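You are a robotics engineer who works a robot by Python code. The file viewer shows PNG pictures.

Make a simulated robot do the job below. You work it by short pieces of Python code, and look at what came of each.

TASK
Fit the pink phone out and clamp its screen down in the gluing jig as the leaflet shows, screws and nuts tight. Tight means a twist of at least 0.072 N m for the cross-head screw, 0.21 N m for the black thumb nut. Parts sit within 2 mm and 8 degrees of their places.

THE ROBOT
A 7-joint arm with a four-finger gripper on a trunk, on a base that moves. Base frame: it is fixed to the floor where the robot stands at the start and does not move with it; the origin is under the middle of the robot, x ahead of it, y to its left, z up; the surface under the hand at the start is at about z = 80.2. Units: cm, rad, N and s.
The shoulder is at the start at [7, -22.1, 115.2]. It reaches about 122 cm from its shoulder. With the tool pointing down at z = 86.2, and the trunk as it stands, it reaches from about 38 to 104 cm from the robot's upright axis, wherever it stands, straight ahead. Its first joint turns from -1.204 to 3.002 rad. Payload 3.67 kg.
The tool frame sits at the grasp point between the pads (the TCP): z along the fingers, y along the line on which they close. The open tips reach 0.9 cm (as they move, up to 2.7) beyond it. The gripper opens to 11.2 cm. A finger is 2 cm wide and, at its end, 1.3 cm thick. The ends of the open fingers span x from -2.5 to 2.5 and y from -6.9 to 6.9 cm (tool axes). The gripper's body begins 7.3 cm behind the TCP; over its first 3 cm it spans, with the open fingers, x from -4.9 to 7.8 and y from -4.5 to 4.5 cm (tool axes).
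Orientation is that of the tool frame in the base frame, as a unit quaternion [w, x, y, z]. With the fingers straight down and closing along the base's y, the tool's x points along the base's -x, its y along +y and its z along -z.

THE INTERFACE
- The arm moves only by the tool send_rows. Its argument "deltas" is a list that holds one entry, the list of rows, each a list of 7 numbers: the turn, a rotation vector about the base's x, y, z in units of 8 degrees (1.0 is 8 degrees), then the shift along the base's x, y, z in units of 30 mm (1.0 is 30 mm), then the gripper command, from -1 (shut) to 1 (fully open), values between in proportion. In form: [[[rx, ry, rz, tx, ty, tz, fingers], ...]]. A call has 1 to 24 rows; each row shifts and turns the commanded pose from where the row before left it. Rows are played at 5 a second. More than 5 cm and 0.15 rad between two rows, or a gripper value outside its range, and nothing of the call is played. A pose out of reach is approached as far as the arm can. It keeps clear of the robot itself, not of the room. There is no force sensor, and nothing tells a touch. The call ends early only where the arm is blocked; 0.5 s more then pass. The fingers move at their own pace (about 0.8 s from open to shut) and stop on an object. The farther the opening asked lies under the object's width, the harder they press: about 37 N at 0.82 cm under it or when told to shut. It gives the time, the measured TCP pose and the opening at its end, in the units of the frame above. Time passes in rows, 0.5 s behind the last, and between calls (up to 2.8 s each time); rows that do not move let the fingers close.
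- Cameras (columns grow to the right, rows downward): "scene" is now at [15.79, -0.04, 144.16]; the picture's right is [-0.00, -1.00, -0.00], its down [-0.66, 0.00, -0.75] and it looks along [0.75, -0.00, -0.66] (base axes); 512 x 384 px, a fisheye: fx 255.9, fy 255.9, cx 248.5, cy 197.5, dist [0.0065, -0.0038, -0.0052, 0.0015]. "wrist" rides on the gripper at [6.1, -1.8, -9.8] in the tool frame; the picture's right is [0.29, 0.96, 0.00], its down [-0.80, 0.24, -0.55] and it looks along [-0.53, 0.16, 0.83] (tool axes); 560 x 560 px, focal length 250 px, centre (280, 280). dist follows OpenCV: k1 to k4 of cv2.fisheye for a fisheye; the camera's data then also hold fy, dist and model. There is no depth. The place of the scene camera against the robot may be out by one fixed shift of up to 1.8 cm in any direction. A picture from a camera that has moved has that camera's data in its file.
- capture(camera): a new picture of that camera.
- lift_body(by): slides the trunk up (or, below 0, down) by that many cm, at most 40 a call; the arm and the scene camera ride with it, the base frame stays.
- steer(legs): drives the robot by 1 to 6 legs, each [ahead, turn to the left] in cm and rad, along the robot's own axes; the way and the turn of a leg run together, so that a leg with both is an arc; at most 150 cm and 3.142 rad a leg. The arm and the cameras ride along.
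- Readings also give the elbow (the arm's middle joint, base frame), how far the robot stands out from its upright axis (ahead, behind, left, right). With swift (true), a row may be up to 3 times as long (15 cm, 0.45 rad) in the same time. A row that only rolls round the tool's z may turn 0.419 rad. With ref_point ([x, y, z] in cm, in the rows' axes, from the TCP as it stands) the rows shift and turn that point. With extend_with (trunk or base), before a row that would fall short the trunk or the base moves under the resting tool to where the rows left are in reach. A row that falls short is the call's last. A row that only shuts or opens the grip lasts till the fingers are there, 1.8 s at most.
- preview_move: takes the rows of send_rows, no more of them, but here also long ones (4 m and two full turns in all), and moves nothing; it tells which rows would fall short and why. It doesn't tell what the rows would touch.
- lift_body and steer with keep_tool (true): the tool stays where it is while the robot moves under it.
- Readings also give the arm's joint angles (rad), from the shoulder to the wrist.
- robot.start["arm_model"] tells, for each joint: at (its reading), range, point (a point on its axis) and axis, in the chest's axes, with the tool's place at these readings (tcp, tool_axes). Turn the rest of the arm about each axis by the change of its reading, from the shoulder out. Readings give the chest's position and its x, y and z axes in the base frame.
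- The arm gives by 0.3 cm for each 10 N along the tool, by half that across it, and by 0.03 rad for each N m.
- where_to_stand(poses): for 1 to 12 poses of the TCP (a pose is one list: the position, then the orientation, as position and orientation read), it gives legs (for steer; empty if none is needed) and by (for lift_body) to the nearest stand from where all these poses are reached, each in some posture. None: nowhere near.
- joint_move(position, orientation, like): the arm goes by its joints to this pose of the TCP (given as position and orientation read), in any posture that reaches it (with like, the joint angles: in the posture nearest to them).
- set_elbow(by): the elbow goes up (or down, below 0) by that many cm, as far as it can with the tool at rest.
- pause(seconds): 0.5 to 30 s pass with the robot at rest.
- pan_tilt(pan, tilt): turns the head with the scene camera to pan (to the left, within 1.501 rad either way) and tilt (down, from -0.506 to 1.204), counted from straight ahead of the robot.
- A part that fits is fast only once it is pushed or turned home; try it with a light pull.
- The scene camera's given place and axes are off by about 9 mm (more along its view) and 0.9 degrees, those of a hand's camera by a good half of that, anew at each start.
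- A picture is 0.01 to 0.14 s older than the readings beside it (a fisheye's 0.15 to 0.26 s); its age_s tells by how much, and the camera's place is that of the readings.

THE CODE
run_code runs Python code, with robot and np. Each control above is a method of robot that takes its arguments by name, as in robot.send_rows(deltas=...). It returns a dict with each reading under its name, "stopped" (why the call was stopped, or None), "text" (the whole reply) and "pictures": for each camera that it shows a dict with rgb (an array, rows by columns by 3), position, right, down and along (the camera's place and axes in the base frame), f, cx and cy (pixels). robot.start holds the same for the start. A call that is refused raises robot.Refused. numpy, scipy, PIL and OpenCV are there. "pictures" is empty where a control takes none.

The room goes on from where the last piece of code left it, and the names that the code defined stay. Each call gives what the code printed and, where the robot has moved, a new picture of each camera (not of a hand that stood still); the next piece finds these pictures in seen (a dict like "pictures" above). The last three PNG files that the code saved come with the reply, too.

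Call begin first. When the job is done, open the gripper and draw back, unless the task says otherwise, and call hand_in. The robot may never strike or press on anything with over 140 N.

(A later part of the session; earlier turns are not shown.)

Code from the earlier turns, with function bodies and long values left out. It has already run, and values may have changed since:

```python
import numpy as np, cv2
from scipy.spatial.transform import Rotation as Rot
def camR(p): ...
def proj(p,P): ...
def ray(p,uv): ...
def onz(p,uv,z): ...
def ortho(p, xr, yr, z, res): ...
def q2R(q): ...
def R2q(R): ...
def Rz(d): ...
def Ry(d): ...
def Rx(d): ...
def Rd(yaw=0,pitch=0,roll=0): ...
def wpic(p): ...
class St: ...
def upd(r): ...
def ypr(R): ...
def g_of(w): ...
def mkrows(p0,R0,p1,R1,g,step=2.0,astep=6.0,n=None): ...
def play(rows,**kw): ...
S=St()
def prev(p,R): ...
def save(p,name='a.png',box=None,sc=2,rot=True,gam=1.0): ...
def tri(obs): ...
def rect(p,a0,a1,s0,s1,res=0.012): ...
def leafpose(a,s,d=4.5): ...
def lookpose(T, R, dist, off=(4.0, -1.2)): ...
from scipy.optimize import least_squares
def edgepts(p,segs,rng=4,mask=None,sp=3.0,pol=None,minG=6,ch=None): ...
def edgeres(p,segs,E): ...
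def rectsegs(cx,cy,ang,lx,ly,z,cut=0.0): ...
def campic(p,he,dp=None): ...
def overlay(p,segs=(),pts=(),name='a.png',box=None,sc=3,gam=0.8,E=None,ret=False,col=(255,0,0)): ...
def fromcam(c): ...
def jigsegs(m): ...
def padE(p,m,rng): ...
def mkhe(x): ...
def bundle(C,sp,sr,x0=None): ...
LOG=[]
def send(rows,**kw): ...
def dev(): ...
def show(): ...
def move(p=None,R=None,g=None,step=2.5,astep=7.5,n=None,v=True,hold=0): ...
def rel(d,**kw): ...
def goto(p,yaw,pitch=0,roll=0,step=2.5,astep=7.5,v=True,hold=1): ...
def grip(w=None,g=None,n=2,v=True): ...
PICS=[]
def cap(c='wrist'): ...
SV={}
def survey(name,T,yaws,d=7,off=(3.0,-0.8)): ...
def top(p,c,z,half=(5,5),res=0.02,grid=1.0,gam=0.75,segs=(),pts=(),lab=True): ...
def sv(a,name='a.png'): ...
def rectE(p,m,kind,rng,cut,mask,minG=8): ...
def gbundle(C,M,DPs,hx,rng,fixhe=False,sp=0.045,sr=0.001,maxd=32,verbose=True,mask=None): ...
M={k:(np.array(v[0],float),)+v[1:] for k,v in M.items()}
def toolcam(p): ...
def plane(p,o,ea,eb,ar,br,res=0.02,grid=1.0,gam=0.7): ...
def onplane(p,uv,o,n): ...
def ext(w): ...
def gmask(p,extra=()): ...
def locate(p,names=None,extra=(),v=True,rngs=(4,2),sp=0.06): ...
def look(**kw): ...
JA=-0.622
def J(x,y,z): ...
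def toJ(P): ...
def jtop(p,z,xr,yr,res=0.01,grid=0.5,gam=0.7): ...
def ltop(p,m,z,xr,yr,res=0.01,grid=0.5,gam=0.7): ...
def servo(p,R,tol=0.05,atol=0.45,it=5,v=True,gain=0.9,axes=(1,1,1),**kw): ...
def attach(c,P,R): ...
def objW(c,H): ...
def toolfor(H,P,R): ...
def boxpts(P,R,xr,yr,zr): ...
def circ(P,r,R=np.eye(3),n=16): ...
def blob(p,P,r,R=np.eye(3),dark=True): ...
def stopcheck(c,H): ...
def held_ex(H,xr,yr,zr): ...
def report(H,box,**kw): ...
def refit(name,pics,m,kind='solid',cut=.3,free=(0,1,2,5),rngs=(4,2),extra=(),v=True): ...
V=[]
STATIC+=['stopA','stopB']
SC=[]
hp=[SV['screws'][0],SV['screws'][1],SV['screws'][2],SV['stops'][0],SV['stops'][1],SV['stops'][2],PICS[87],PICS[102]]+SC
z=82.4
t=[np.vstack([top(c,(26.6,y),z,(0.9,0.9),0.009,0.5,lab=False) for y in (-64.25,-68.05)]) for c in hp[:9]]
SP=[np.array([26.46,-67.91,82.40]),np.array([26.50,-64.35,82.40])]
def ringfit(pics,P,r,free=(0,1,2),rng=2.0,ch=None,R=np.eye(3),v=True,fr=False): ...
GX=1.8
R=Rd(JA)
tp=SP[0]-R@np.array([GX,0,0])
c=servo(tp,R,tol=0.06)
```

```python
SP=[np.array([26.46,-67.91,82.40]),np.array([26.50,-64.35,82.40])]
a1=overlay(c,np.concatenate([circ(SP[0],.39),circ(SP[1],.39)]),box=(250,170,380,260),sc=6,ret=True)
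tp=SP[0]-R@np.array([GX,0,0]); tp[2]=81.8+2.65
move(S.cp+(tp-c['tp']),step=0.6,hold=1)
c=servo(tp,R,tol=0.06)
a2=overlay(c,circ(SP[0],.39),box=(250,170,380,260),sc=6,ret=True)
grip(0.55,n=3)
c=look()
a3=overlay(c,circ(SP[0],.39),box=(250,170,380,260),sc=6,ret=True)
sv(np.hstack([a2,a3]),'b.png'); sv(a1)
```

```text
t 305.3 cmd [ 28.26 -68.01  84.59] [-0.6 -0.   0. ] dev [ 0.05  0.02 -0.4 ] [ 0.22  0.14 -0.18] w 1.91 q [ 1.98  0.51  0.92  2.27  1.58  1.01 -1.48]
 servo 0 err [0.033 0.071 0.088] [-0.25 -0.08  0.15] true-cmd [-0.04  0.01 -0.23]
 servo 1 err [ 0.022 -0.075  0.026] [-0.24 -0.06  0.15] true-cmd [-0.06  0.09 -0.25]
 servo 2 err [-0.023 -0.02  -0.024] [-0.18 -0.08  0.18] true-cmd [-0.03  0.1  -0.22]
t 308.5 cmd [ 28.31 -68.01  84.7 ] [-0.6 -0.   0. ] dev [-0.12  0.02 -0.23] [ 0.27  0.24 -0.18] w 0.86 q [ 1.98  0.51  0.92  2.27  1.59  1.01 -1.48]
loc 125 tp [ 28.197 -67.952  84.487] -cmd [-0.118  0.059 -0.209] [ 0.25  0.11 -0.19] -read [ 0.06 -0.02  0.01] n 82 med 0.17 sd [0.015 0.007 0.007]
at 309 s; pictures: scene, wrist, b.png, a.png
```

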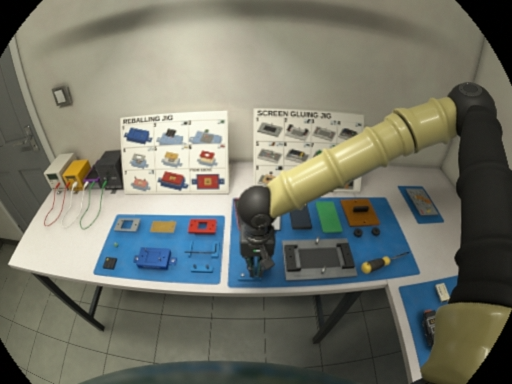

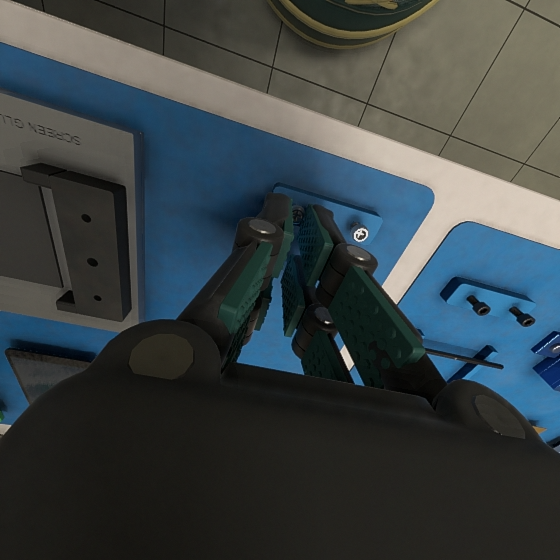

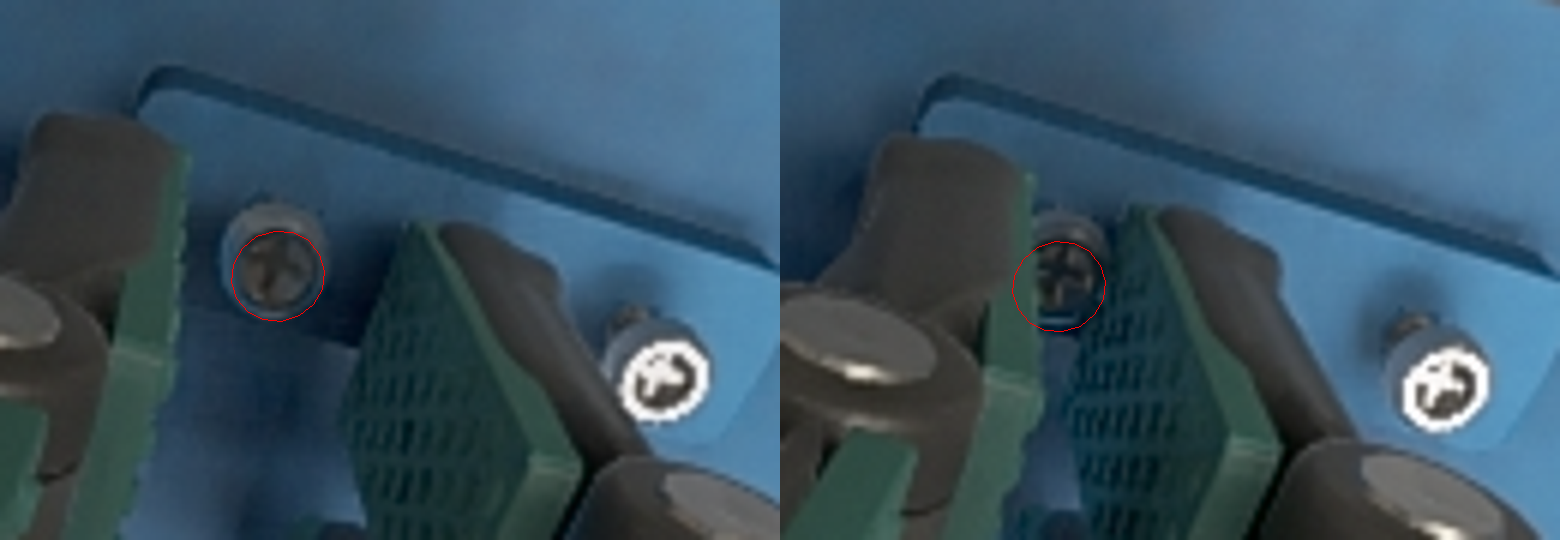

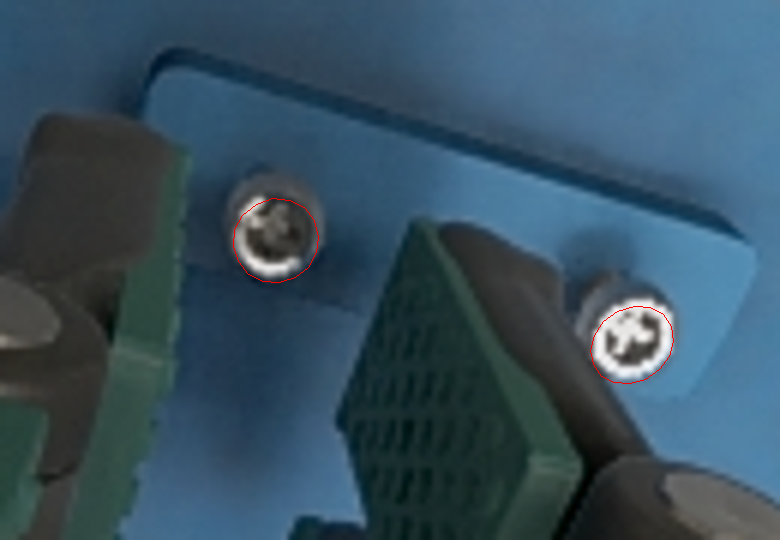

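```python
H=attach(c,SP[0]+[-0.03,0,0],np.eye(3)); H=(np.array([H[0][0],0,H[0][2]]),H[1]); print(H[0])
rel([0,0,1.6],step=0.4,hold=1); c1=look()
rel([0,0,3.5],step=1.5,hold=0)
goto([30,-77,90],JA,hold=0); goto([*J(-3.2,3,0)[:2],89.5],JA,hold=2); c=look()
def screwsegs(P,R,L=1.6): return np.concatenate([circ(P,.39,R),circ(P-R[:,2]*.48,.43,R),circ(P-R[:,2]*(.48+L),.25,R)])
sv(np.hstack([overlay(k,screwsegs(*objW(k,H)),box=(265,175,335,245),sc=10,ret=True,gam=.6) for k in (c1,c)]))
```

```text
[1.76294769 0.         2.09019081]
t 309.6 cmd [ 28.31 -68.01  86.3 ] [-0.6 -0.   0. ] dev [-0.04  0.14 -0.23] [ 0.31  0.08 -0.18] w 0.86 q [ 2.01  0.52  0.94  2.27  1.62  1.02 -1.5 ]
loc 126 tp [ 28.286 -67.904  86.099] -cmd [-0.029  0.108 -0.196] [ 0.27  0.1  -0.17] -read [-0.01 -0.06 -0.01] n 81 med 0.16 sd [0.015 0.008 0.008]
t 310.7 cmd [ 28.31 -68.01  89.8 ] [-0.6 -0.   0. ] dev [-0.19 -0.01 -0.19] [ 0.31  0.08 -0.18] w 0.86 q [ 2.06  0.53  0.97  2.29  1.69  1.05 -1.53]
t 312.0 cmd [ 30. -77.  90.] [-0.6 -0.   0. ] dev [-0.13 -0.08 -0.29] [ 0.31  0.08 -0.18] w 0.86 q [ 2.1   0.73  0.89  2.31  1.67  1.09 -1.71]
t 313.3 cmd [ 28.57 -83.63  89.5 ] [-0.6 -0.   0. ] dev [-0.08  0.02 -0.28] [ 0.41  0.02 -0.18] w 0.86 q [ 2.14  0.88  0.81  2.36  1.63  1.11 -1.8 ]
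loc 127 tp [ 28.494 -83.601  89.156] -cmd [-0.074  0.029 -0.344] [ 0.27 -0.04 -0.17] -read [-0.   -0.04 -0.05] n 134 med 0.13 sd [0.012 0.008 0.006]
at 313 s; pictures: scene, wrist, a.png
```

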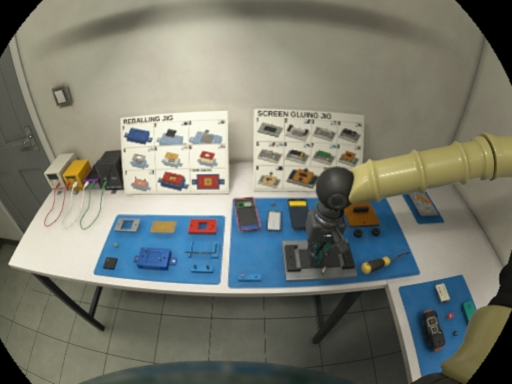

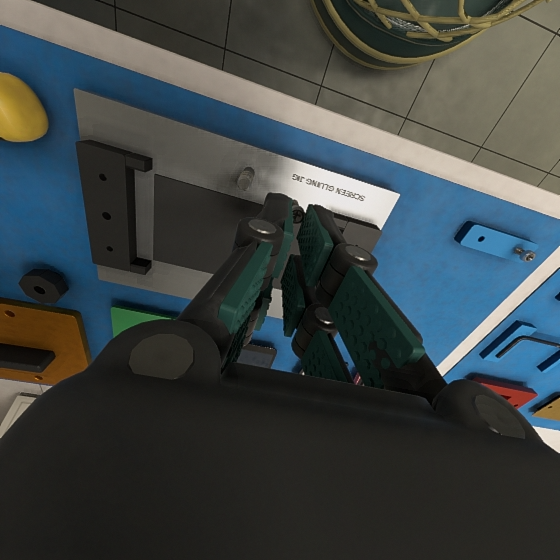

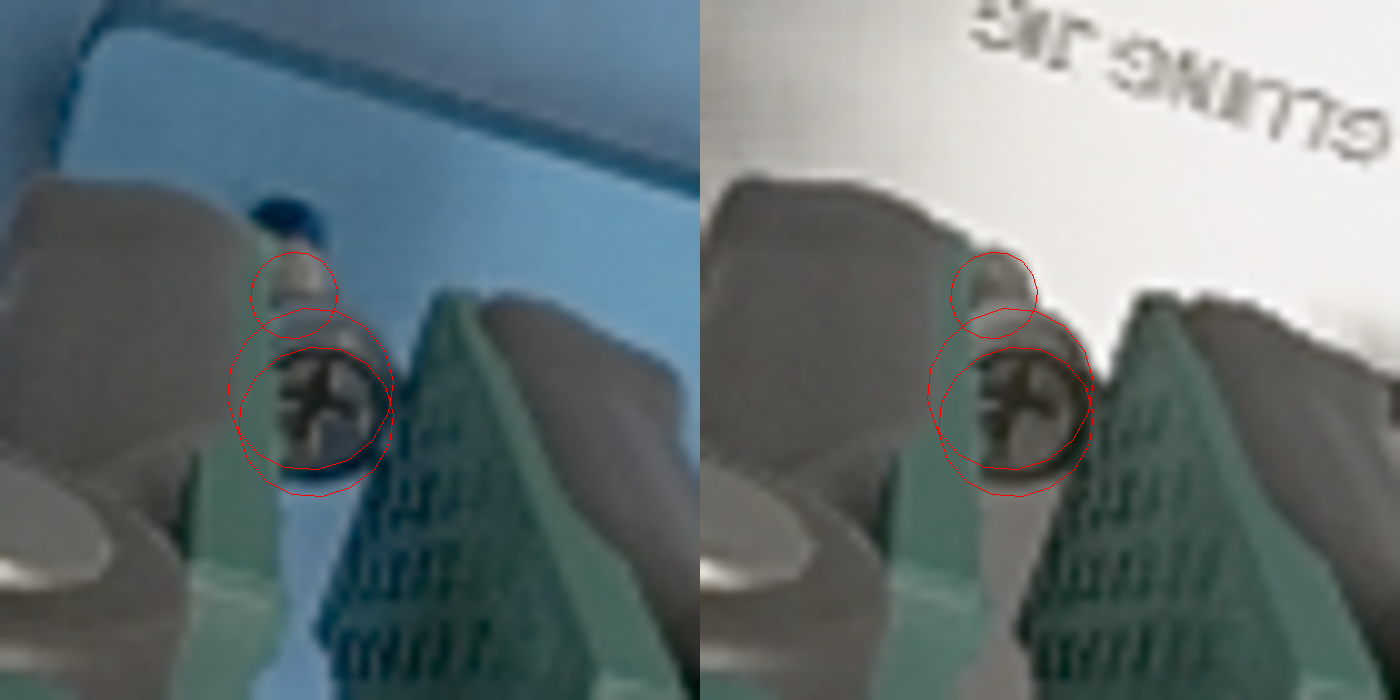

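```python
HB=J(-0.005,-8.675,82.59); HA=J(-0.005,8.70,82.60)
tp,tR=toolfor(H,HB+[0,0,2.08+0.25],np.eye(3)); tR=Rd(JA); tp=HB+[0,0,2.33]-tR@H[0]
goto([tp[0],tp[1],89.5],JA,hold=0)
move(tp+[0.1,-0.05,0.5],tR,step=1,hold=1)
def tipservo(H,off,T,tol=0.03,it=8,**kw):
    """bring the point off (object axes) of the held thing to T"""
    for i in range(it+1):
        c=look(v=False,**kw); P,R=objW(c,H); e=np.asarray(T)-(P+R@np.asarray(off,float))
        print(' tip err',e.round(3),'true-cmd',(c['tp']-S.cp).round(2))
        if (np.abs(e[:2]).max()<tol and abs(e[2])<0.1) or i==it: return c
        if np.abs(e).max()>1: raise RuntimeError('far off')
        p1=S.cp+0.8*e
        if np.linalg.norm(e)<0.15: send(mkrows(S.cp,S.cR,p1+[0,0,0.17],S.cR,S.g,n=1))
        move(p1,v=False,n=1,hold=1)
c=tipservo(H,[0,0,-2.08],HB+[0,0,.2])
overlay(c,np.concatenate([screwsegs(*objW(c,H)),circ(HB,.27)]),box=(265,165,335,245),sc=10,gam=.55)
```

```text
t 315.1 cmd [ 33.4  -95.36  89.5 ] [-0.6 -0.   0. ] dev [ 0.02  0.21 -0.3 ] [ 0.37  0.18 -0.18] w 0.86 q [ 2.21  1.09  0.74  2.23  1.65  1.2  -2.12]
t 316.1 cmd [ 33.5  -95.41  87.51] [-0.6 -0.   0. ] dev [ 0.02 -0.03 -0.26] [ 0.41  0.02 -0.18] w 0.86 q [ 2.18  1.08  0.72  2.22  1.61  1.17 -2.11]
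 tip err [-0.128 -0.036 -0.239] true-cmd [ 0.03  0.07 -0.31]
 tip err [-0.022  0.106 -0.065] true-cmd [ 0.02 -0.05 -0.3 ]
 tip err [ 0.058 -0.014 -0.09 ] true-cmd [-0.04 -0.01 -0.22]
 tip err [-0.076 -0.03  -0.01 ] true-cmd [ 0.04  0.01 -0.22]
 tip err [ 0.054 -0.008  0.063] true-cmd [-0.02  0.02 -0.29]
 tip err [ 0.006  0.024 -0.01 ] true-cmd [-0.02 -0.01 -0.27]
at 321 s; pictures: scene, wrist, a.png
```

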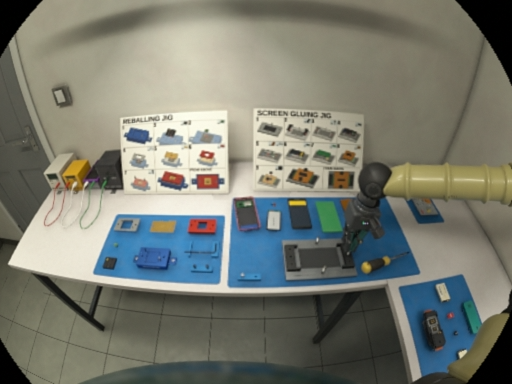

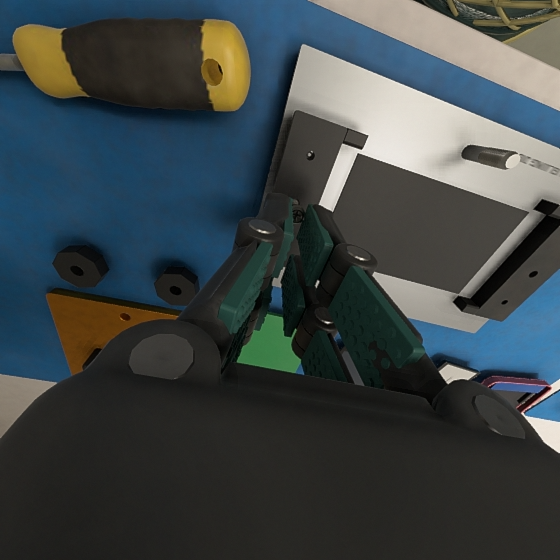

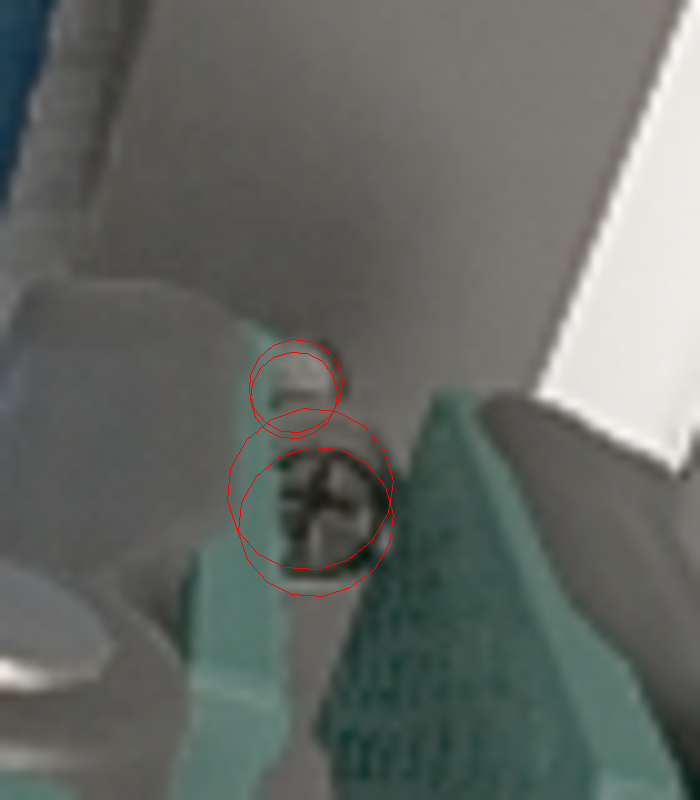

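```python
SCB=((-.5,.5),(-.5,.5),(-2.1,0))
ims=[]
for d in [(0,0.04,-0.2),(0,0,-0.2),(0,0,-0.25)]:
    rel(d,v=False,n=3,hold=1); c=report(H,SCB)
    ims.append(overlay(c,np.concatenate([screwsegs(*objW(c,H))]),box=(270,175,325,240),sc=9,gam=.55,ret=True))
    if (c['tp']-S.cp)[2]>-0.08: break
sv(np.hstack(ims))
```

```text
obj [ 2.6000e-02 -8.5690e+00  8.4673e+01] ang [ 0.64 -0.11  0.09] true-cmd [ 0.02  0.08 -0.27] w 0.86
obj [ 2.0000e-02 -8.5730e+00  8.4547e+01] ang [ 0.64 -0.09  0.07] true-cmd [ 0.02  0.08 -0.2 ] w 0.86
obj [-4.0000e-03 -8.6250e+00  8.4203e+01] ang [0.64 0.   0.05] true-cmd [-0.    0.03 -0.3 ] w 0.86
at 324 s; pictures: scene, wrist, a.png
```

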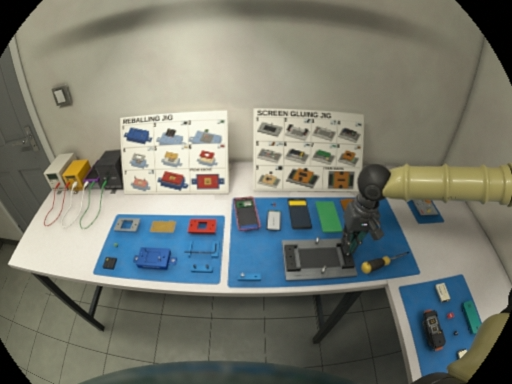

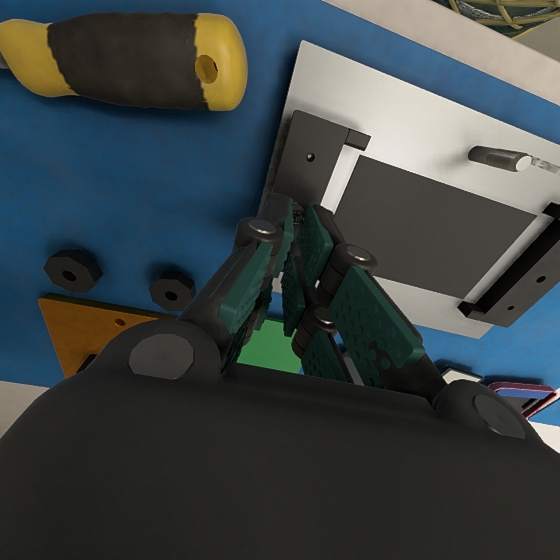

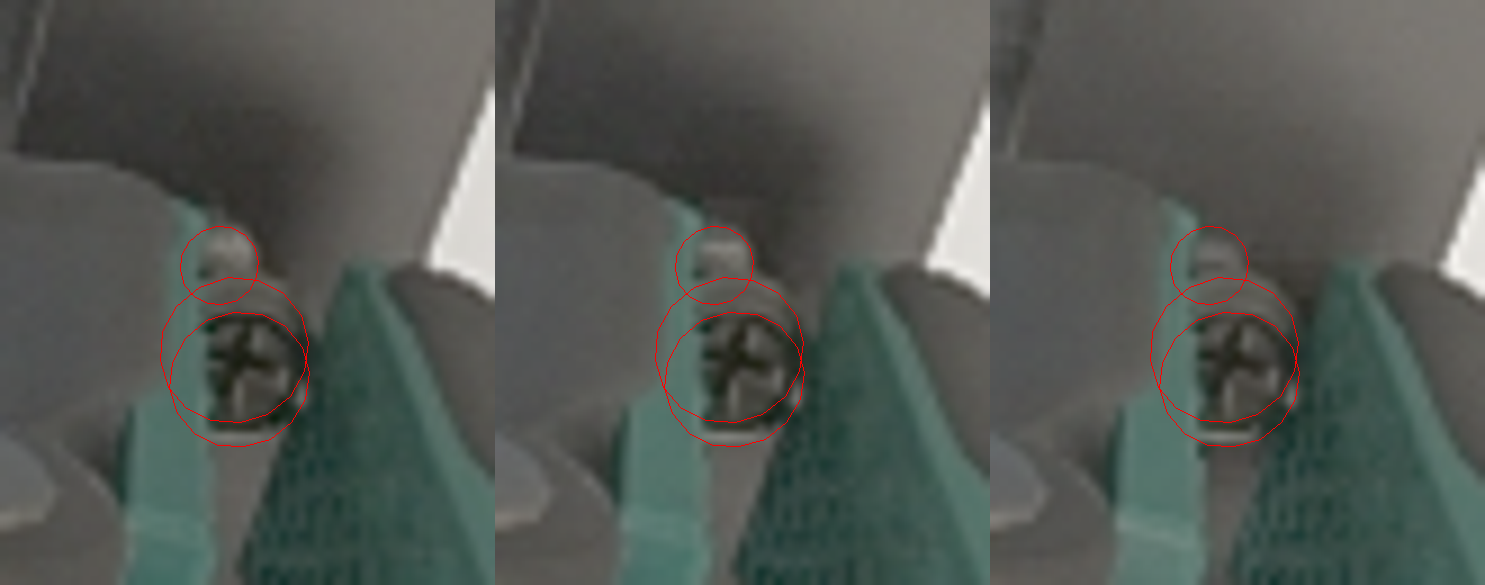

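```python
ims=[]
for d in [(0,-0.03,-0.3),(0,0,-0.25),(0,0,-0.2),(0,0,-0.15)]:
    rel(d,v=False,n=2,hold=1); c=report(H,SCB)
    ims.append(overlay(c,np.concatenate([screwsegs(*objW(c,H))]),box=(275,180,325,235),sc=8,gam=.55,ret=True))
    if (c['tp']-S.cp)[2]>-0.12: break
sv(np.hstack(ims))
```

```text
obj [ 1.9000e-02 -8.5790e+00  8.3894e+01] ang [ 0.64 -0.03  0.04] true-cmd [ 0.02  0.1  -0.31] w 0.86
obj [ 2.9000e-02 -8.6620e+00  8.3664e+01] ang [ 0.64 -0.08  0.05] true-cmd [ 0.03  0.02 -0.28] w 0.86
obj [ 2.300e-02 -8.686e+00  8.341e+01] ang [ 0.65 -0.07  0.07] true-cmd [ 0.02 -0.   -0.34] w 0.86
obj [ 2.3000e-02 -8.6840e+00  8.3411e+01] ang [ 0.74 -0.07 -0.02] true-cmd [ 0.02  0.01 -0.19] w 0.86
at 327 s; pictures: scene, wrist, a.png
```

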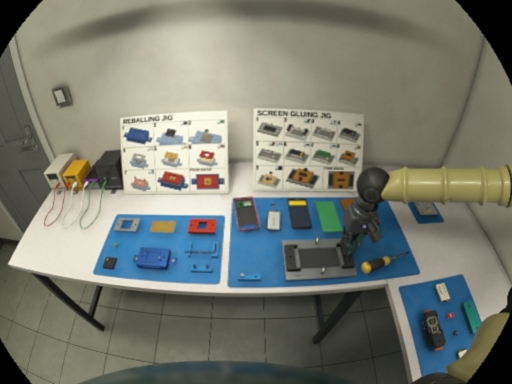

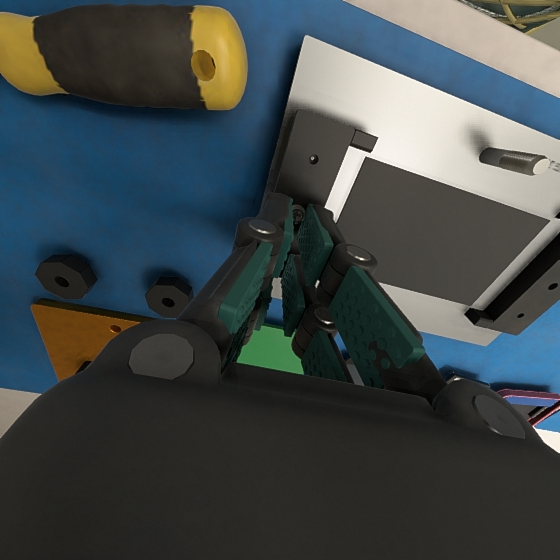

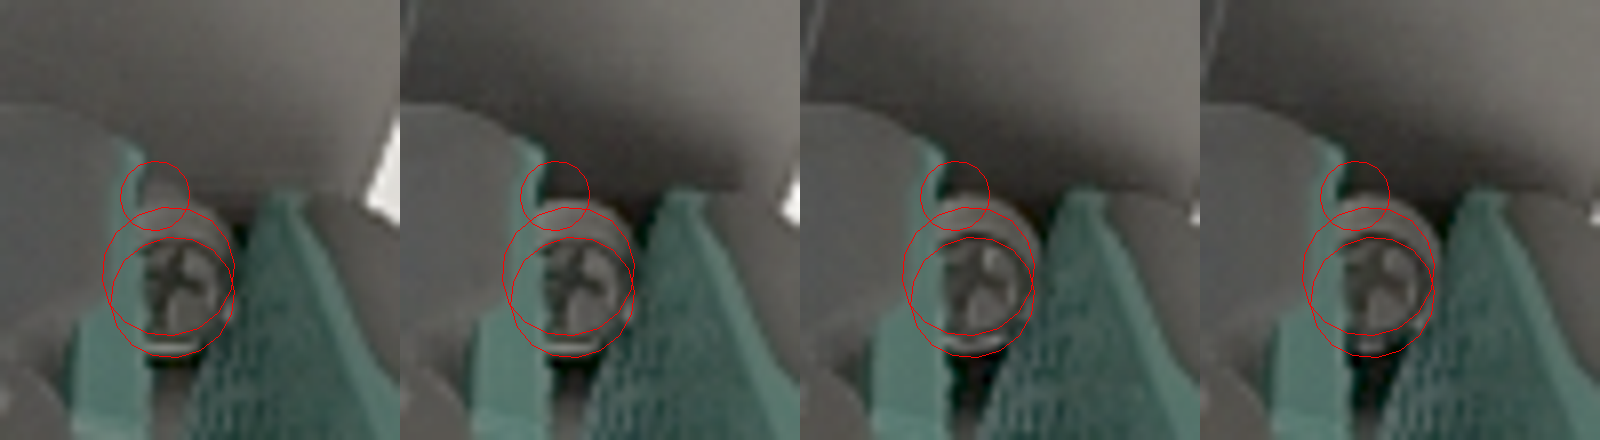

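```python
src13='''
def turn(axis,deg,dz=0.0,astep=7.5,v=False,hold=1):
    """turn the commanded pose about the vertical through axis (commanded coordinates)"""
    n=max(1,int(np.ceil(abs(deg)/astep))); a=np.array([axis[0],axis[1],0.]); rows=[]; pp,RR=S.cp,S.cR
    r=np.linalg.norm((S.cp-a)[:2]); n=max(n,int(np.ceil(np.radians(abs(deg))*r/3.0)))
    for k in range(1,n+1):
        Q=Rz(deg*k/n); p1=a+Q@(S.cp-a)+[0,0,dz*k/n]; R1=Q@S.cR
        rows+=mkrows(pp,RR,p1,R1,S.g,n=1); pp,RR=p1,R1
    S.yaw+=deg
    send(rows+[[0,0,0,0,0,0,S.g]]*hold)
    if v: show()
'''
open('h13.py','w').write(src13); exec(src13)
ims=[]
ax=S.cp+S.cR@H[0]
for k in range(3):
    turn(ax,-90,-0.02); c=report(H,SCB)
    ims.append(overlay(c,np.concatenate([screwsegs(*objW(c,H))]),box=(275,180,325,235),sc=8,gam=.55,ret=True))
sv(np.hstack(ims)); show()
```

```text
obj [ 7.000e-03 -8.706e+00  8.342e+01] ang [-89.04  -0.31  -0.26] true-cmd [ 0.01  0.   -0.15] w 0.86
obj [-1.5000e-02 -8.6920e+00  8.3392e+01] ang [-1.7948e+02  2.0000e-02  1.1000e-01] true-cmd [-0.02  0.03 -0.17] w 0.86
obj [-8.000e-03 -8.668e+00  8.337e+01] ang [90.5   0.16 -0.24] true-cmd [-0.    0.04 -0.18] w 0.86
t 335.7 cmd [ 31.67 -93.6   85.63] [89.4  0.   0. ] dev [ 0.09  0.05 -0.12] [-0.22 -0.06 -0.45] w 0.86 q [2.13 1.07 0.73 2.26 1.56 1.16 2.68]
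at 336 s; pictures: scene, wrist, a.png
```

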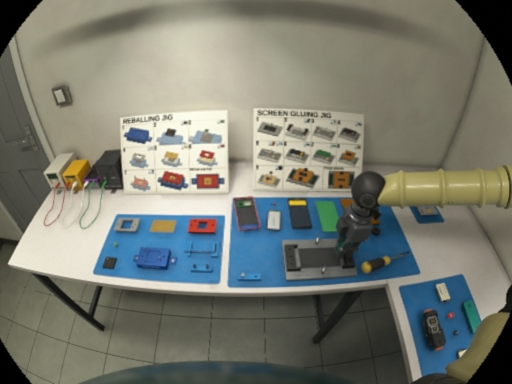

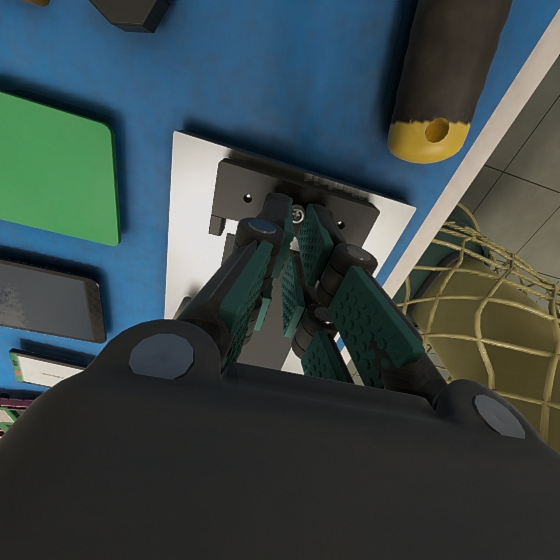

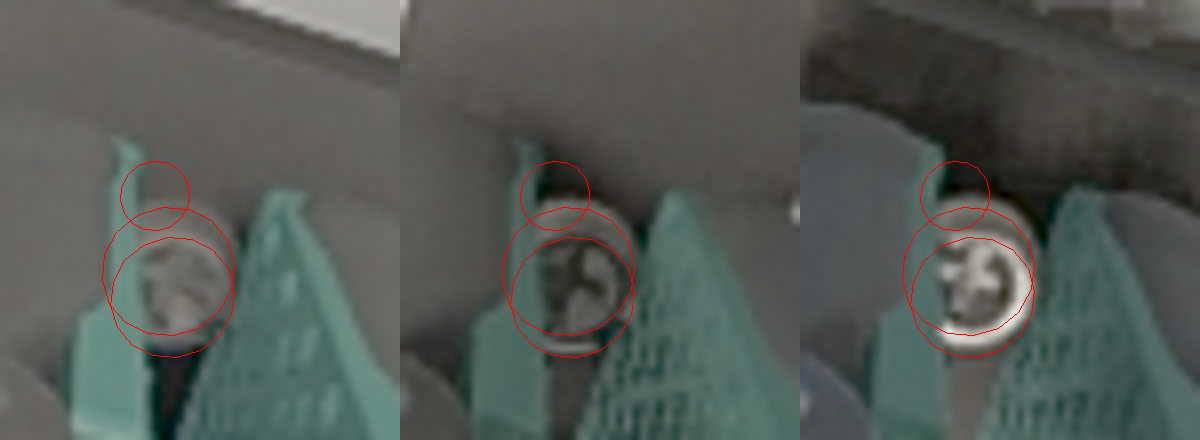

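```python
rel([0,0,0.3],v=False,n=1,hold=1); c=report(H,SCB)
rel([0,0,-0.18],v=False,n=1,hold=0)
grip(1.7,n=2,v=False)
def headview(c,P,res=0.005,h=0.7): return top(c,P,P[2],(h,h),res,0,gam=0.6,segs=circ(P,.39))
def stroke(P,y0,y1,tipz,gw=0.6,GX=1.76,pitch=0.08,nseg=1,v=True):
    """one clockwise finger stroke on the head at P (top), from yaw y0 to y1"""
    tp=np.array(P)-Rd(y0)@[GX,0,0]; tp[2]=tipz+2.65
    off=getattr(S,'off',np.array([0,0.03,-0.28]))
    ax=S.cp+S.cR@[GX,0,0]
    turn(ax,y0-S.yaw,tp[2]-off[2]-S.cp[2],astep=8,hold=0)
    move(tp-off,Rd(y0),n=1,hold=1,v=False)
    c=servo(tp,Rd(y0),tol=0.07,v=False); S.off=c['tp']-S.cp
    out=[c]; grip(gw,n=2,v=False); c=look(v=False); out.append(c); w0=S.w; z0=c['tp'][2]
    ax=np.array(P)-off*[1,1,0]
    for k in range(nseg):
        d=(y1-y0)/nseg; turn(S.cp+S.cR@[GX,0,0],d,pitch*d/360); c=look(v=False); out.append(c)
        if v: print('  w',w0,S.w,'dz',round(c['tp'][2]-z0,3),'axis',toJ(c['tp']+c['tR']@[GX,0,0])[:2].round(2),'yaw lag',Rot.from_matrix(c['tR']@c['cR'].T).as_rotvec(degrees=True)[2].round(2))
    grip(1.7,n=2,v=False); out.append(look(v=False))
    return out
PB=J(0,-8.68,83.37); ims=[]
for k in range(2):
    o=stroke(PB,25,-275,PB[2]-0.42); ims.append(headview(o[0],PB)); PB[2]-=0.08*300/360; ims.append(headview(o[-1],PB))
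sv(np.hstack(ims)); show()
```

```text
obj [-2.0000e-03 -8.6700e+00  8.3378e+01] ang [90.59 -0.27 -0.18] true-cmd [ 0.    0.02 -0.45] w 0.86
  w 0.59 0.64 dz -0.01 axis [-0.01 -8.61] yaw lag -0.02
  w 0.88 0.88 dz -0.115 axis [-0.   -8.69] yaw lag -0.25
t 382.8 cmd [ 31.81 -93.64  85.72] [85.  0.  0.] dev [-0.16  0.11 -0.16] [ 0.22  0.05 -0.24] w 1.71 q [2.14 1.07 0.73 2.26 1.57 1.15 2.75]
at 383 s; pictures: scene, wrist, a.png
```

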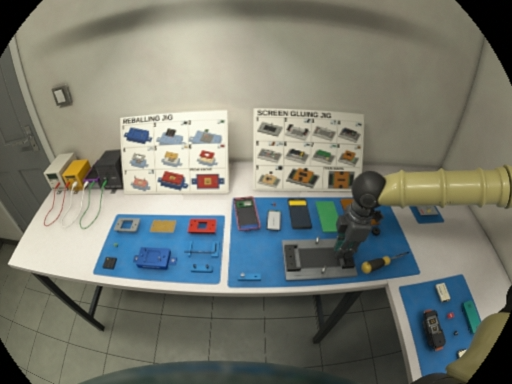

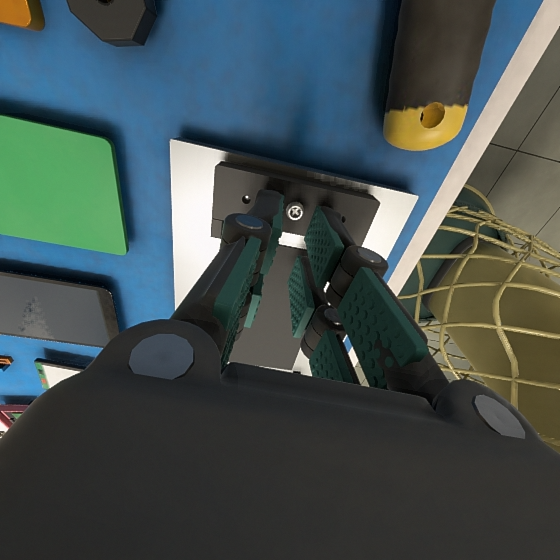

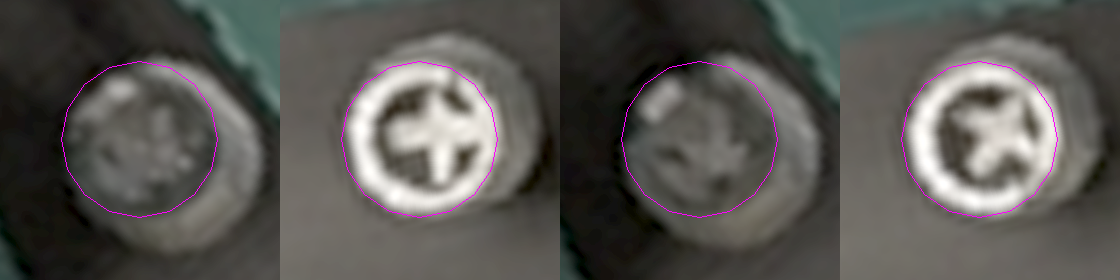

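```python
L_=[p for p in PICS[-22:] if p['w']<1.0]
print([(p['id'],p['w'],p['tp'].round(2).tolist()) for p in L_])
sv(np.hstack([overlay(p,circ(J(0,-8.68,83.35),.39),box=(265,175,335,245),sc=6,gam=.55,ret=True) for p in L_[-4:]]))
```

```text
[(133, 0.86, [33.39, -95.4, 86.97]), (134, 0.86, [33.43, -95.27, 86.76]), (135, 0.86, [33.43, -95.27, 86.64]), (136, 0.86, [33.41, -95.32, 86.29]), (137, 0.86, [33.43, -95.28, 85.98]), (138, 0.86, [33.44, -95.36, 85.75]), (139, 0.86, [33.43, -95.39, 85.5]), (140, 0.86, [33.43, -95.38, 85.5]), (141, 0.86, [31.63, -97.13, 85.52]), (142, 0.86, [29.86, -95.32, 85.48]), (143, 0.86, [31.66, -93.56, 85.45]), (144, 0.86, [31.67, -93.58, 85.47]), (147, 0.59, [33.25, -94.61, 85.81]), (148, 0.64, [31.79, -93.52, 85.8]), (152, 0.88, [33.31, -94.59, 85.55]), (153, 0.88, [31.8, -93.6, 85.43])]
at 383 s; pictures: a.png
```

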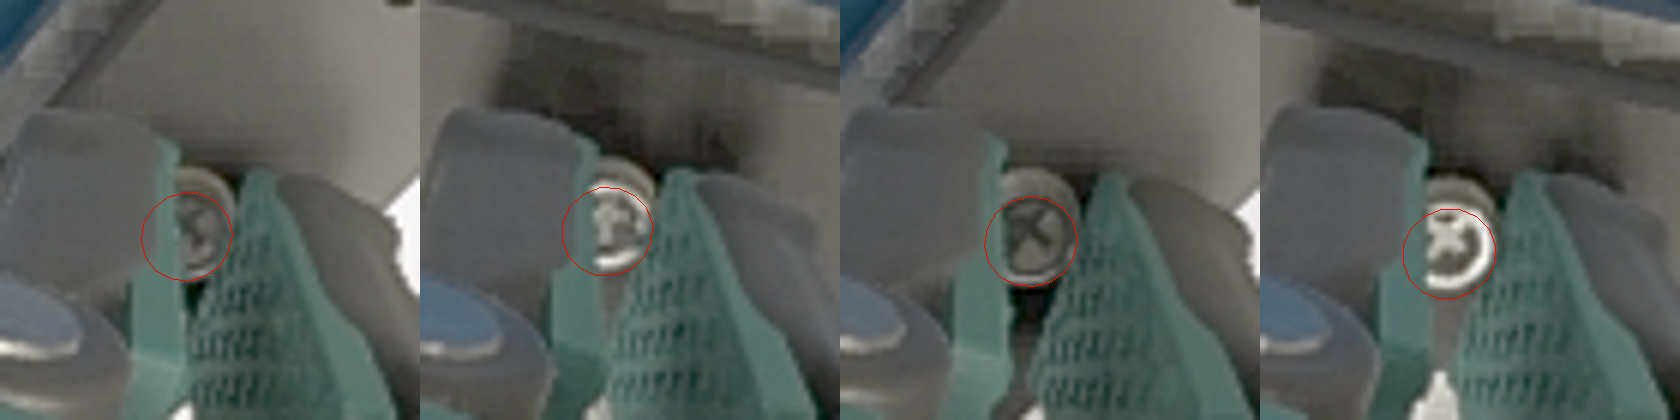

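```python
PB=J(0,-8.68,83.30); ims=[]
for k in range(2):
    o=stroke(PB,25,-275,PB[2]-0.55,gw=0.65); ims.append(headview(o[0],PB)); PB[2]-=0.08*300/360; ims.append(headview(o[-1],PB))
    print([q['tp'][2].round(2) for q in o])
sv(np.hstack(ims)); show()
```

```text
w 0.88 0.88 dz 0.011 axis [-0.   -8.69] yaw lag -0.28
[np.float64(85.46), np.float64(85.43), np.float64(85.44), np.float64(85.47)]
  w 0.9 0.9 dz 0.012 axis [-0.01 -8.66] yaw lag -0.88
[np.float64(85.29), np.float64(85.33), np.float64(85.34), np.float64(85.3)]
t 424.2 cmd [ 31.79 -93.75  85.21] [85.8 -0.1 -0. ] dev [0.05 0.03 0.11] [-0.    0.12 -0.43] w 1.66 q [2.12 1.07 0.74 2.26 1.56 1.15 2.74]
at 424 s; pictures: scene, wrist, a.png
```

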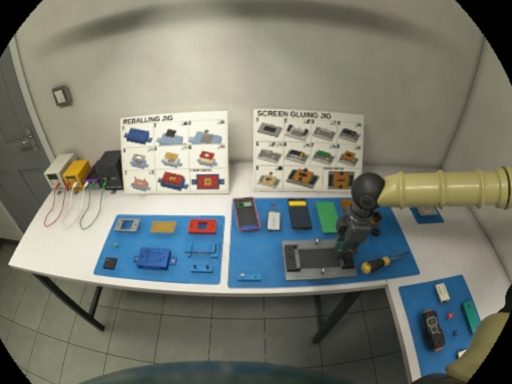

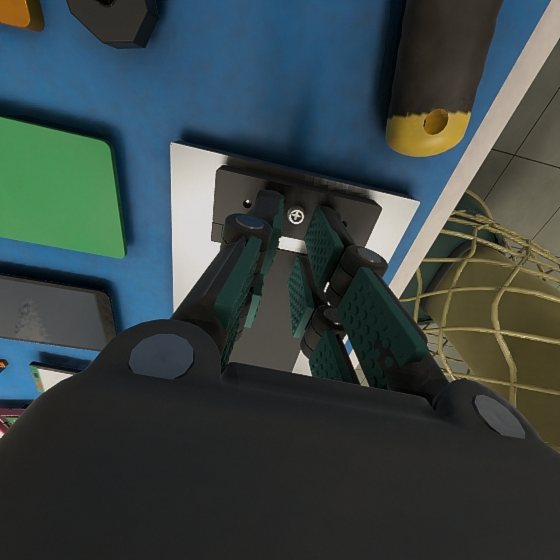

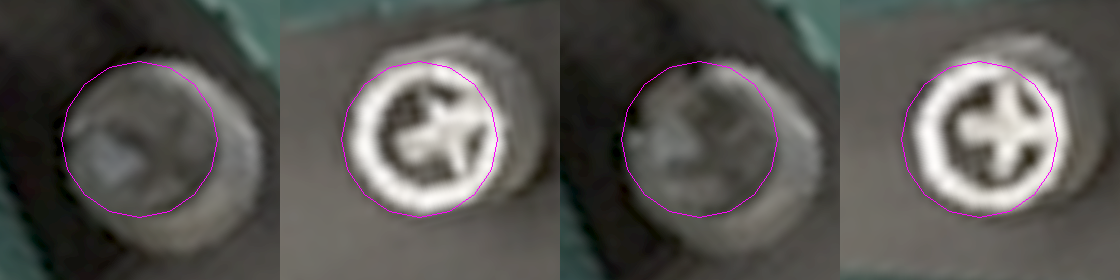

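```python
rel([0,0,5],step=1.5); grip(11.2)
def sideview(P,yaw,pitch=25,d=3.0,off=(-1.5,0)):
    R=Rd(yaw,pitch); pp=np.asarray(P,float)-R@np.array([off[0],off[1],d+3])
    goto(pp+[0,0,2],yaw,pitch,v=False,hold=0); goto(pp,yaw,pitch,v=False,hold=2); return look()
c=sideview(J(0,-8.68,83),-90,25,2.5)
def headside(c,P):
    d=np.asarray(P)-c['position']; d[2]=0; d/=np.linalg.norm(d); e=np.array([d[1],-d[0],0])
    return plane(c,[P[0],P[1],0],e,[0,0,-1],(-1,1),(-84,-82),0.004,0.25,0.6)
sv(headside(c,J(0,-8.68,83)))
```

```text
t 425.5 cmd [ 31.79 -93.75  90.21] [85.8 -0.1 -0. ] dev [0.1  0.14 0.1 ] [-0.    0.12 -0.43] w 1.66 q [2.21 1.09 0.76 2.27 1.65 1.22 2.71]
t 426.6 cmd [ 31.79 -93.75  90.21] [85.8 -0.1 -0. ] dev [0.08 0.08 0.09] [ 0.11  0.15 -0.43] w 11.21 q [2.2  1.09 0.78 2.27 1.64 1.23 2.71]
loc 166 tp [ 31.676 -91.51   87.571] -cmd [0.034 0.151 0.22 ] [-0.06 -0.43 -0.69] -read [-0.01  0.05  0.07] n 440 med 0.2 sd [0.004 0.008 0.004]
at 434 s; pictures: scene, wrist, a.png
```

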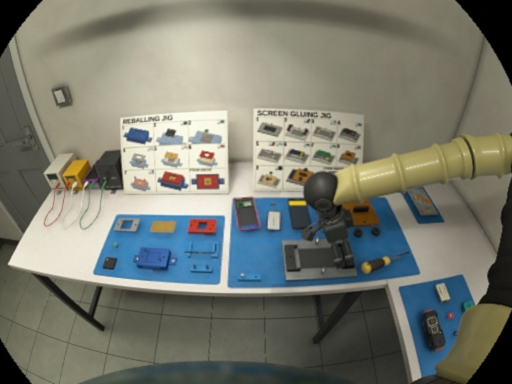

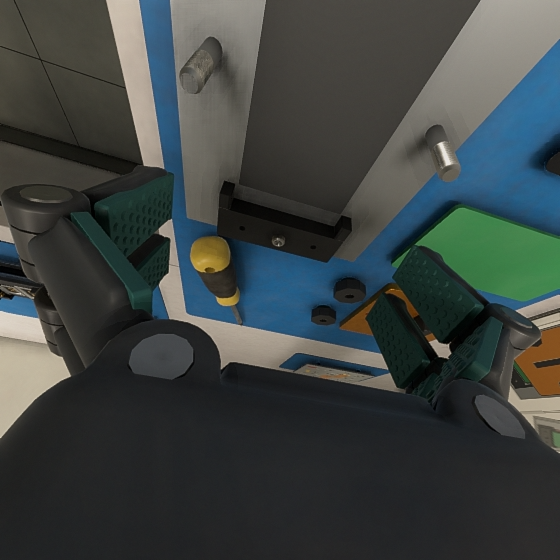

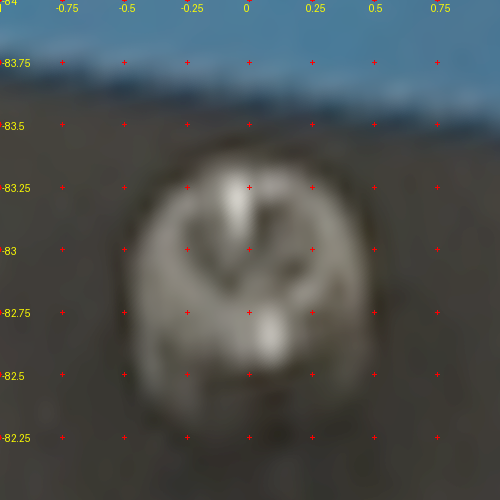

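```python
for l in LOG[-42:]: print(l[0],l[1].round(2),ypr(l[2]).round(1),(l[3]-l[1]).round(2),l[5])
print([(p['id'],p['t'],(p['tp']-p['cp'])[2].round(2),p['tp'][2].round(2)) for p in PICS[153:]])
```

```text
337.6 [ 31.67 -93.6   85.75] [89.4  0.   0. ] [-0.06 -0.07 -0.2 ] 1.73
342.8 [ 31.99 -97.09  85.83] [-78.9   0.    0. ] [-0.06  0.07 -0.42] 1.73
345.7 [ 33.24 -94.62  85.88] [25. -0. -0.] [-0.08  0.   -0.25] 1.73
346.2 [ 33.24 -94.63  85.88] [25. -0. -0.] [-0.07  0.02 -0.26] 1.73
346.7 [ 33.29 -94.67  86.12] [25. -0. -0.] [-0.08 -0.04 -0.34] 1.73
347.2 [ 33.29 -94.67  85.97] [25. -0. -0.] [-0.04  0.1  -0.4 ] 1.73
352.6 [ 33.29 -94.67  85.97] [25. -0. -0.] [ 0.    0.03 -0.14] 0.59
357.8 [ 30.1  -96.16  85.93] [-155.    0.    0.] [ 0.13  0.09 -0.16] 0.59
361.7 [ 31.84 -93.66  85.9 ] [85.  0.  0.] [ 0.07  0.03 -0.09] 0.64
362.4 [ 31.84 -93.66  85.9 ] [85.  0.  0.] [-0.08  0.13 -0.34] 1.73
367.6 [ 31.83 -97.17  85.9 ] [-85.5   0.    0. ] [-0.04 -0.12 -0.17] 1.73
370.9 [ 33.29 -94.67  85.89] [25. -0. -0.] [-0.01  0.06 -0.33] 1.73
371.5 [ 33.31 -94.71  85.89] [25. -0. -0.] [-0.03  0.05 -0.28] 1.73
372.2 [ 33.25 -94.65  85.79] [25. -0. -0.] [ 0.18 -0.08 -0.15] 1.73
373.0 [ 33.25 -94.65  85.79] [25. -0. -0.] [ 0.12 -0.03 -0.21] 0.88
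378.3 [ 30.06 -96.13  85.75] [-155.    0.    0.] [-0.08 -0.08 -0.13] 0.88
382.0 [ 31.81 -93.64  85.72] [85.  0.  0.] [-0.09 -0.   -0.27] 0.88
382.8 [ 31.81 -93.64  85.72] [85.  0.  0.] [-0.16  0.11 -0.16] 1.71
388.2 [ 31.79 -97.15  85.64] [-85.5   0.    0. ] [ 0.05 -0.05 -0.29] 1.71
391.6 [ 33.25 -94.65  85.59] [25. -0. -0.] [-0.02  0.1  -0.02] 1.71
392.1 [ 33.2  -94.7   85.59] [25. -0. -0.] [ 0.03  0.12 -0.02] 1.71
392.6 [ 33.18 -94.77  85.7 ] [25.4  0.2 -0.1] [-0.02  0.14 -0.11] 1.71
393.1 [ 33.18 -94.77  85.55] [25.4  0.2 -0.1] [ 0.1   0.02 -0.08] 1.71
393.9 [ 33.18 -94.77  85.55] [25.4  0.2 -0.1] [ 0.11  0.06 -0.11] 0.88
399.1 [ 30.   -96.28  85.51] [-1.546e+02  2.000e-01 -1.000e-01] [ 0.1   0.13 -0.09] 0.88
402.5 [ 31.73 -93.77  85.48] [85.4  0.2 -0.1] [-0.01  0.05 -0.11] 0.88
403.4 [ 31.73 -93.77  85.48] [85.4  0.2 -0.1] [ 0.01  0.08 -0.03] 1.73
408.6 [ 31.74 -97.28  85.44] [-85.1   0.2  -0.1] [-0.08  0.13  0.01] 1.73
411.7 [ 33.18 -94.77  85.42] [25.4  0.2 -0.1] [0.16 0.07 0.08] 1.73
412.1 [ 33.19 -94.74  85.42] [25. -0. -0.] [0.14 0.03 0.09] 1.73
412.8 [ 33.23 -94.69  85.29] [25.4 -0.  -0. ] [-0.01  0.14  0.05] 1.73
413.3 [ 33.24 -94.74  85.43] [25.8 -0.1 -0. ] [0.01 0.16 0.09] 1.73
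413.9 [ 33.24 -94.74  85.28] [25.8 -0.1 -0. ] [-0.03  0.08  0.06] 1.73
414.7 [ 33.24 -94.74  85.28] [25.8 -0.1 -0. ] [-0.02  0.11  0.1 ] 0.9
420.0 [ 30.07 -96.27  85.24] [-1.542e+02 -1.000e-01 -0.000e+00] [0.01 0.11 0.12] 0.9
423.5 [ 31.79 -93.75  85.21] [85.8 -0.1 -0. ] [-0.03  0.14  0.11] 0.9
424.2 [ 31.79 -93.75  85.21] [85.8 -0.1 -0. ] [0.05 0.03 0.11] 1.66
425.5 [ 31.79 -93.75  90.21] [85.8 -0.1 -0. ] [0.1  0.14 0.1 ] 1.66
426.6 [ 31.79 -93.75  90.21] [85.8 -0.1 -0. ] [0.08 0.08 0.09] 11.21
431.9 [ 31.66 -91.96  89.47] [-116.3   21.4   -0. ] [-0.25  0.03  0.21] 11.21
433.2 [ 31.64 -91.66  89.35] [-90.  25.   0.] [0.07 0.26 0.17] 11.21
434.0 [ 31.64 -91.66  87.35] [-90.  25.   0.] [0.07 0.03 0.21] 11.21
[(153, 382.0, np.float64(-0.29), np.float64(85.43)), (154, 382.8, np.float64(-0.16), np.float64(85.56)), (155, 392.1, np.float64(-0.14), np.float64(85.45)), (156, 393.1, np.float64(-0.08), np.float64(85.46)), (157, 393.9, np.float64(-0.12), np.float64(85.43)), (158, 402.5, np.float64(-0.04), np.float64(85.44)), (159, 403.4, np.float64(-0.01), np.float64(85.47)), (160, 412.1, np.float64(0.06), np.float64(85.48)), (161, 412.8, np.float64(0.05), np.float64(85.34)), (162, 413.9, np.float64(0.01), np.float64(85.29)), (163, 414.7, np.float64(0.05), np.float64(85.33)), (164, 423.5, np.float64(0.13), np.float64(85.34)), (165, 424.2, np.float64(0.09), np.float64(85.3)), (166, 434.0, np.float64(0.22), np.float64(87.57))]
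at 434 s; pictures: none, as the robot has not moved
```

```python
rel([0,0,3]); 
def resync(c):
    S.cp=c['tp']+(S.cp-c['cp']); S.off=np.zeros(3)
S.cp=S.cp+np.array([0.02,0.1,0.15]); S.off=np.zeros(3)
R=Rd(JA); tp=SP[1]-R@np.array([1.78,0,0])
goto([tp[0],tp[1],90.5],JA,0,hold=0); grip(1.9)
tp[2]=85.7
move(tp,R,step=1.2,hold=1)
c=servo(tp,R,tol=0.1)
tp[2]=84.45
move(S.cp+(tp-c['tp']),step=0.6,hold=1)
c=servo(tp,R,tol=0.06)
a2=overlay(c,circ(SP[1],.39),box=(260,175,340,250),sc=7,ret=True)
grip(0.55,n=3)
c=look()
a3=overlay(c,circ(SP[1],.39),box=(260,175,340,250),sc=7,ret=True)
sv(np.hstack([a2,a3]))
```

```text
t 434.9 cmd [ 31.64 -91.66  90.35] [-90.  25.   0.] dev [-0.11  0.2   0.33] [ 0.01 -0.47 -0.73] w 11.21 q [ 2.09  0.83  0.85  2.28  1.53  1.54 -0.22]
t 438.7 cmd [ 28.28 -64.37  90.5 ] [-0.6  0.  -0. ] dev [-0.08  0.09 -0.13] [-0.1   0.06 -0.59] w 11.21 q [ 1.94  0.52  1.14  2.25  1.67  1.18 -1.47]
t 439.8 cmd [ 28.28 -64.37  90.5 ] [-0.6  0.  -0. ] dev [-0.04  0.11 -0.13] [ 0.37  0.18 -0.43] w 1.93 q [ 1.93  0.52  1.14  2.25  1.67  1.18 -1.48]
t 441.1 cmd [ 28.28 -64.37  85.7 ] [-0.6 -0.   0. ] dev [0.04 0.1  0.01] [ 0.22  0.14 -0.43] w 1.93 q [ 1.88  0.5   1.08  2.24  1.59  1.14 -1.45]
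 servo 0 err [ 0.029 -0.047 -0.045] [-0.2  -0.12  0.48] true-cmd [-0.03  0.05  0.04]
 servo 1 err [0.089 0.04  0.056] [-0.24 -0.1   0.45] true-cmd [-0.11  0.   -0.02]
 servo 2 err [ 0.055 -0.069  0.007] [ 0.24 -0.08 -0.06] true-cmd [-0.16  0.07 -0.02]
t 444.4 cmd [ 28.44 -64.44  84.47] [ 0.1  0.2 -0.4] dev [-0.08 -0.02  0.05] [ 0.1   0.2  -0.76] w 1.93 q [ 1.87  0.49  1.07  2.23  1.57  1.13 -1.45]
 servo 0 err [-0.042 -0.013 -0.094] [ 0.21 -0.09  0.01] true-cmd [-0.12  0.09  0.08]
 servo 1 err [-0.018  0.021  0.009] [ 0.28 -0.1  -0.04] true-cmd [-0.1   0.07  0.06]
t 446.4 cmd [ 28.4  -64.46  84.38] [ 0.1  0.2 -0.4] dev [-0.14 -0.09  0.21] [ 0.28 -0.18 -0.66] w 0.89 q [ 1.87  0.49  1.07  2.24  1.56  1.13 -1.44]
loc 172 tp [ 28.213 -64.436  84.538] -cmd [-0.189  0.02   0.156] [ 0.28 -0.18 -0.72] -read [ 0.04 -0.05  0.01] n 55 med 0.17 sd [0.014 0.009 0.012]
at 446 s; pictures: scene, wrist, a.png
```

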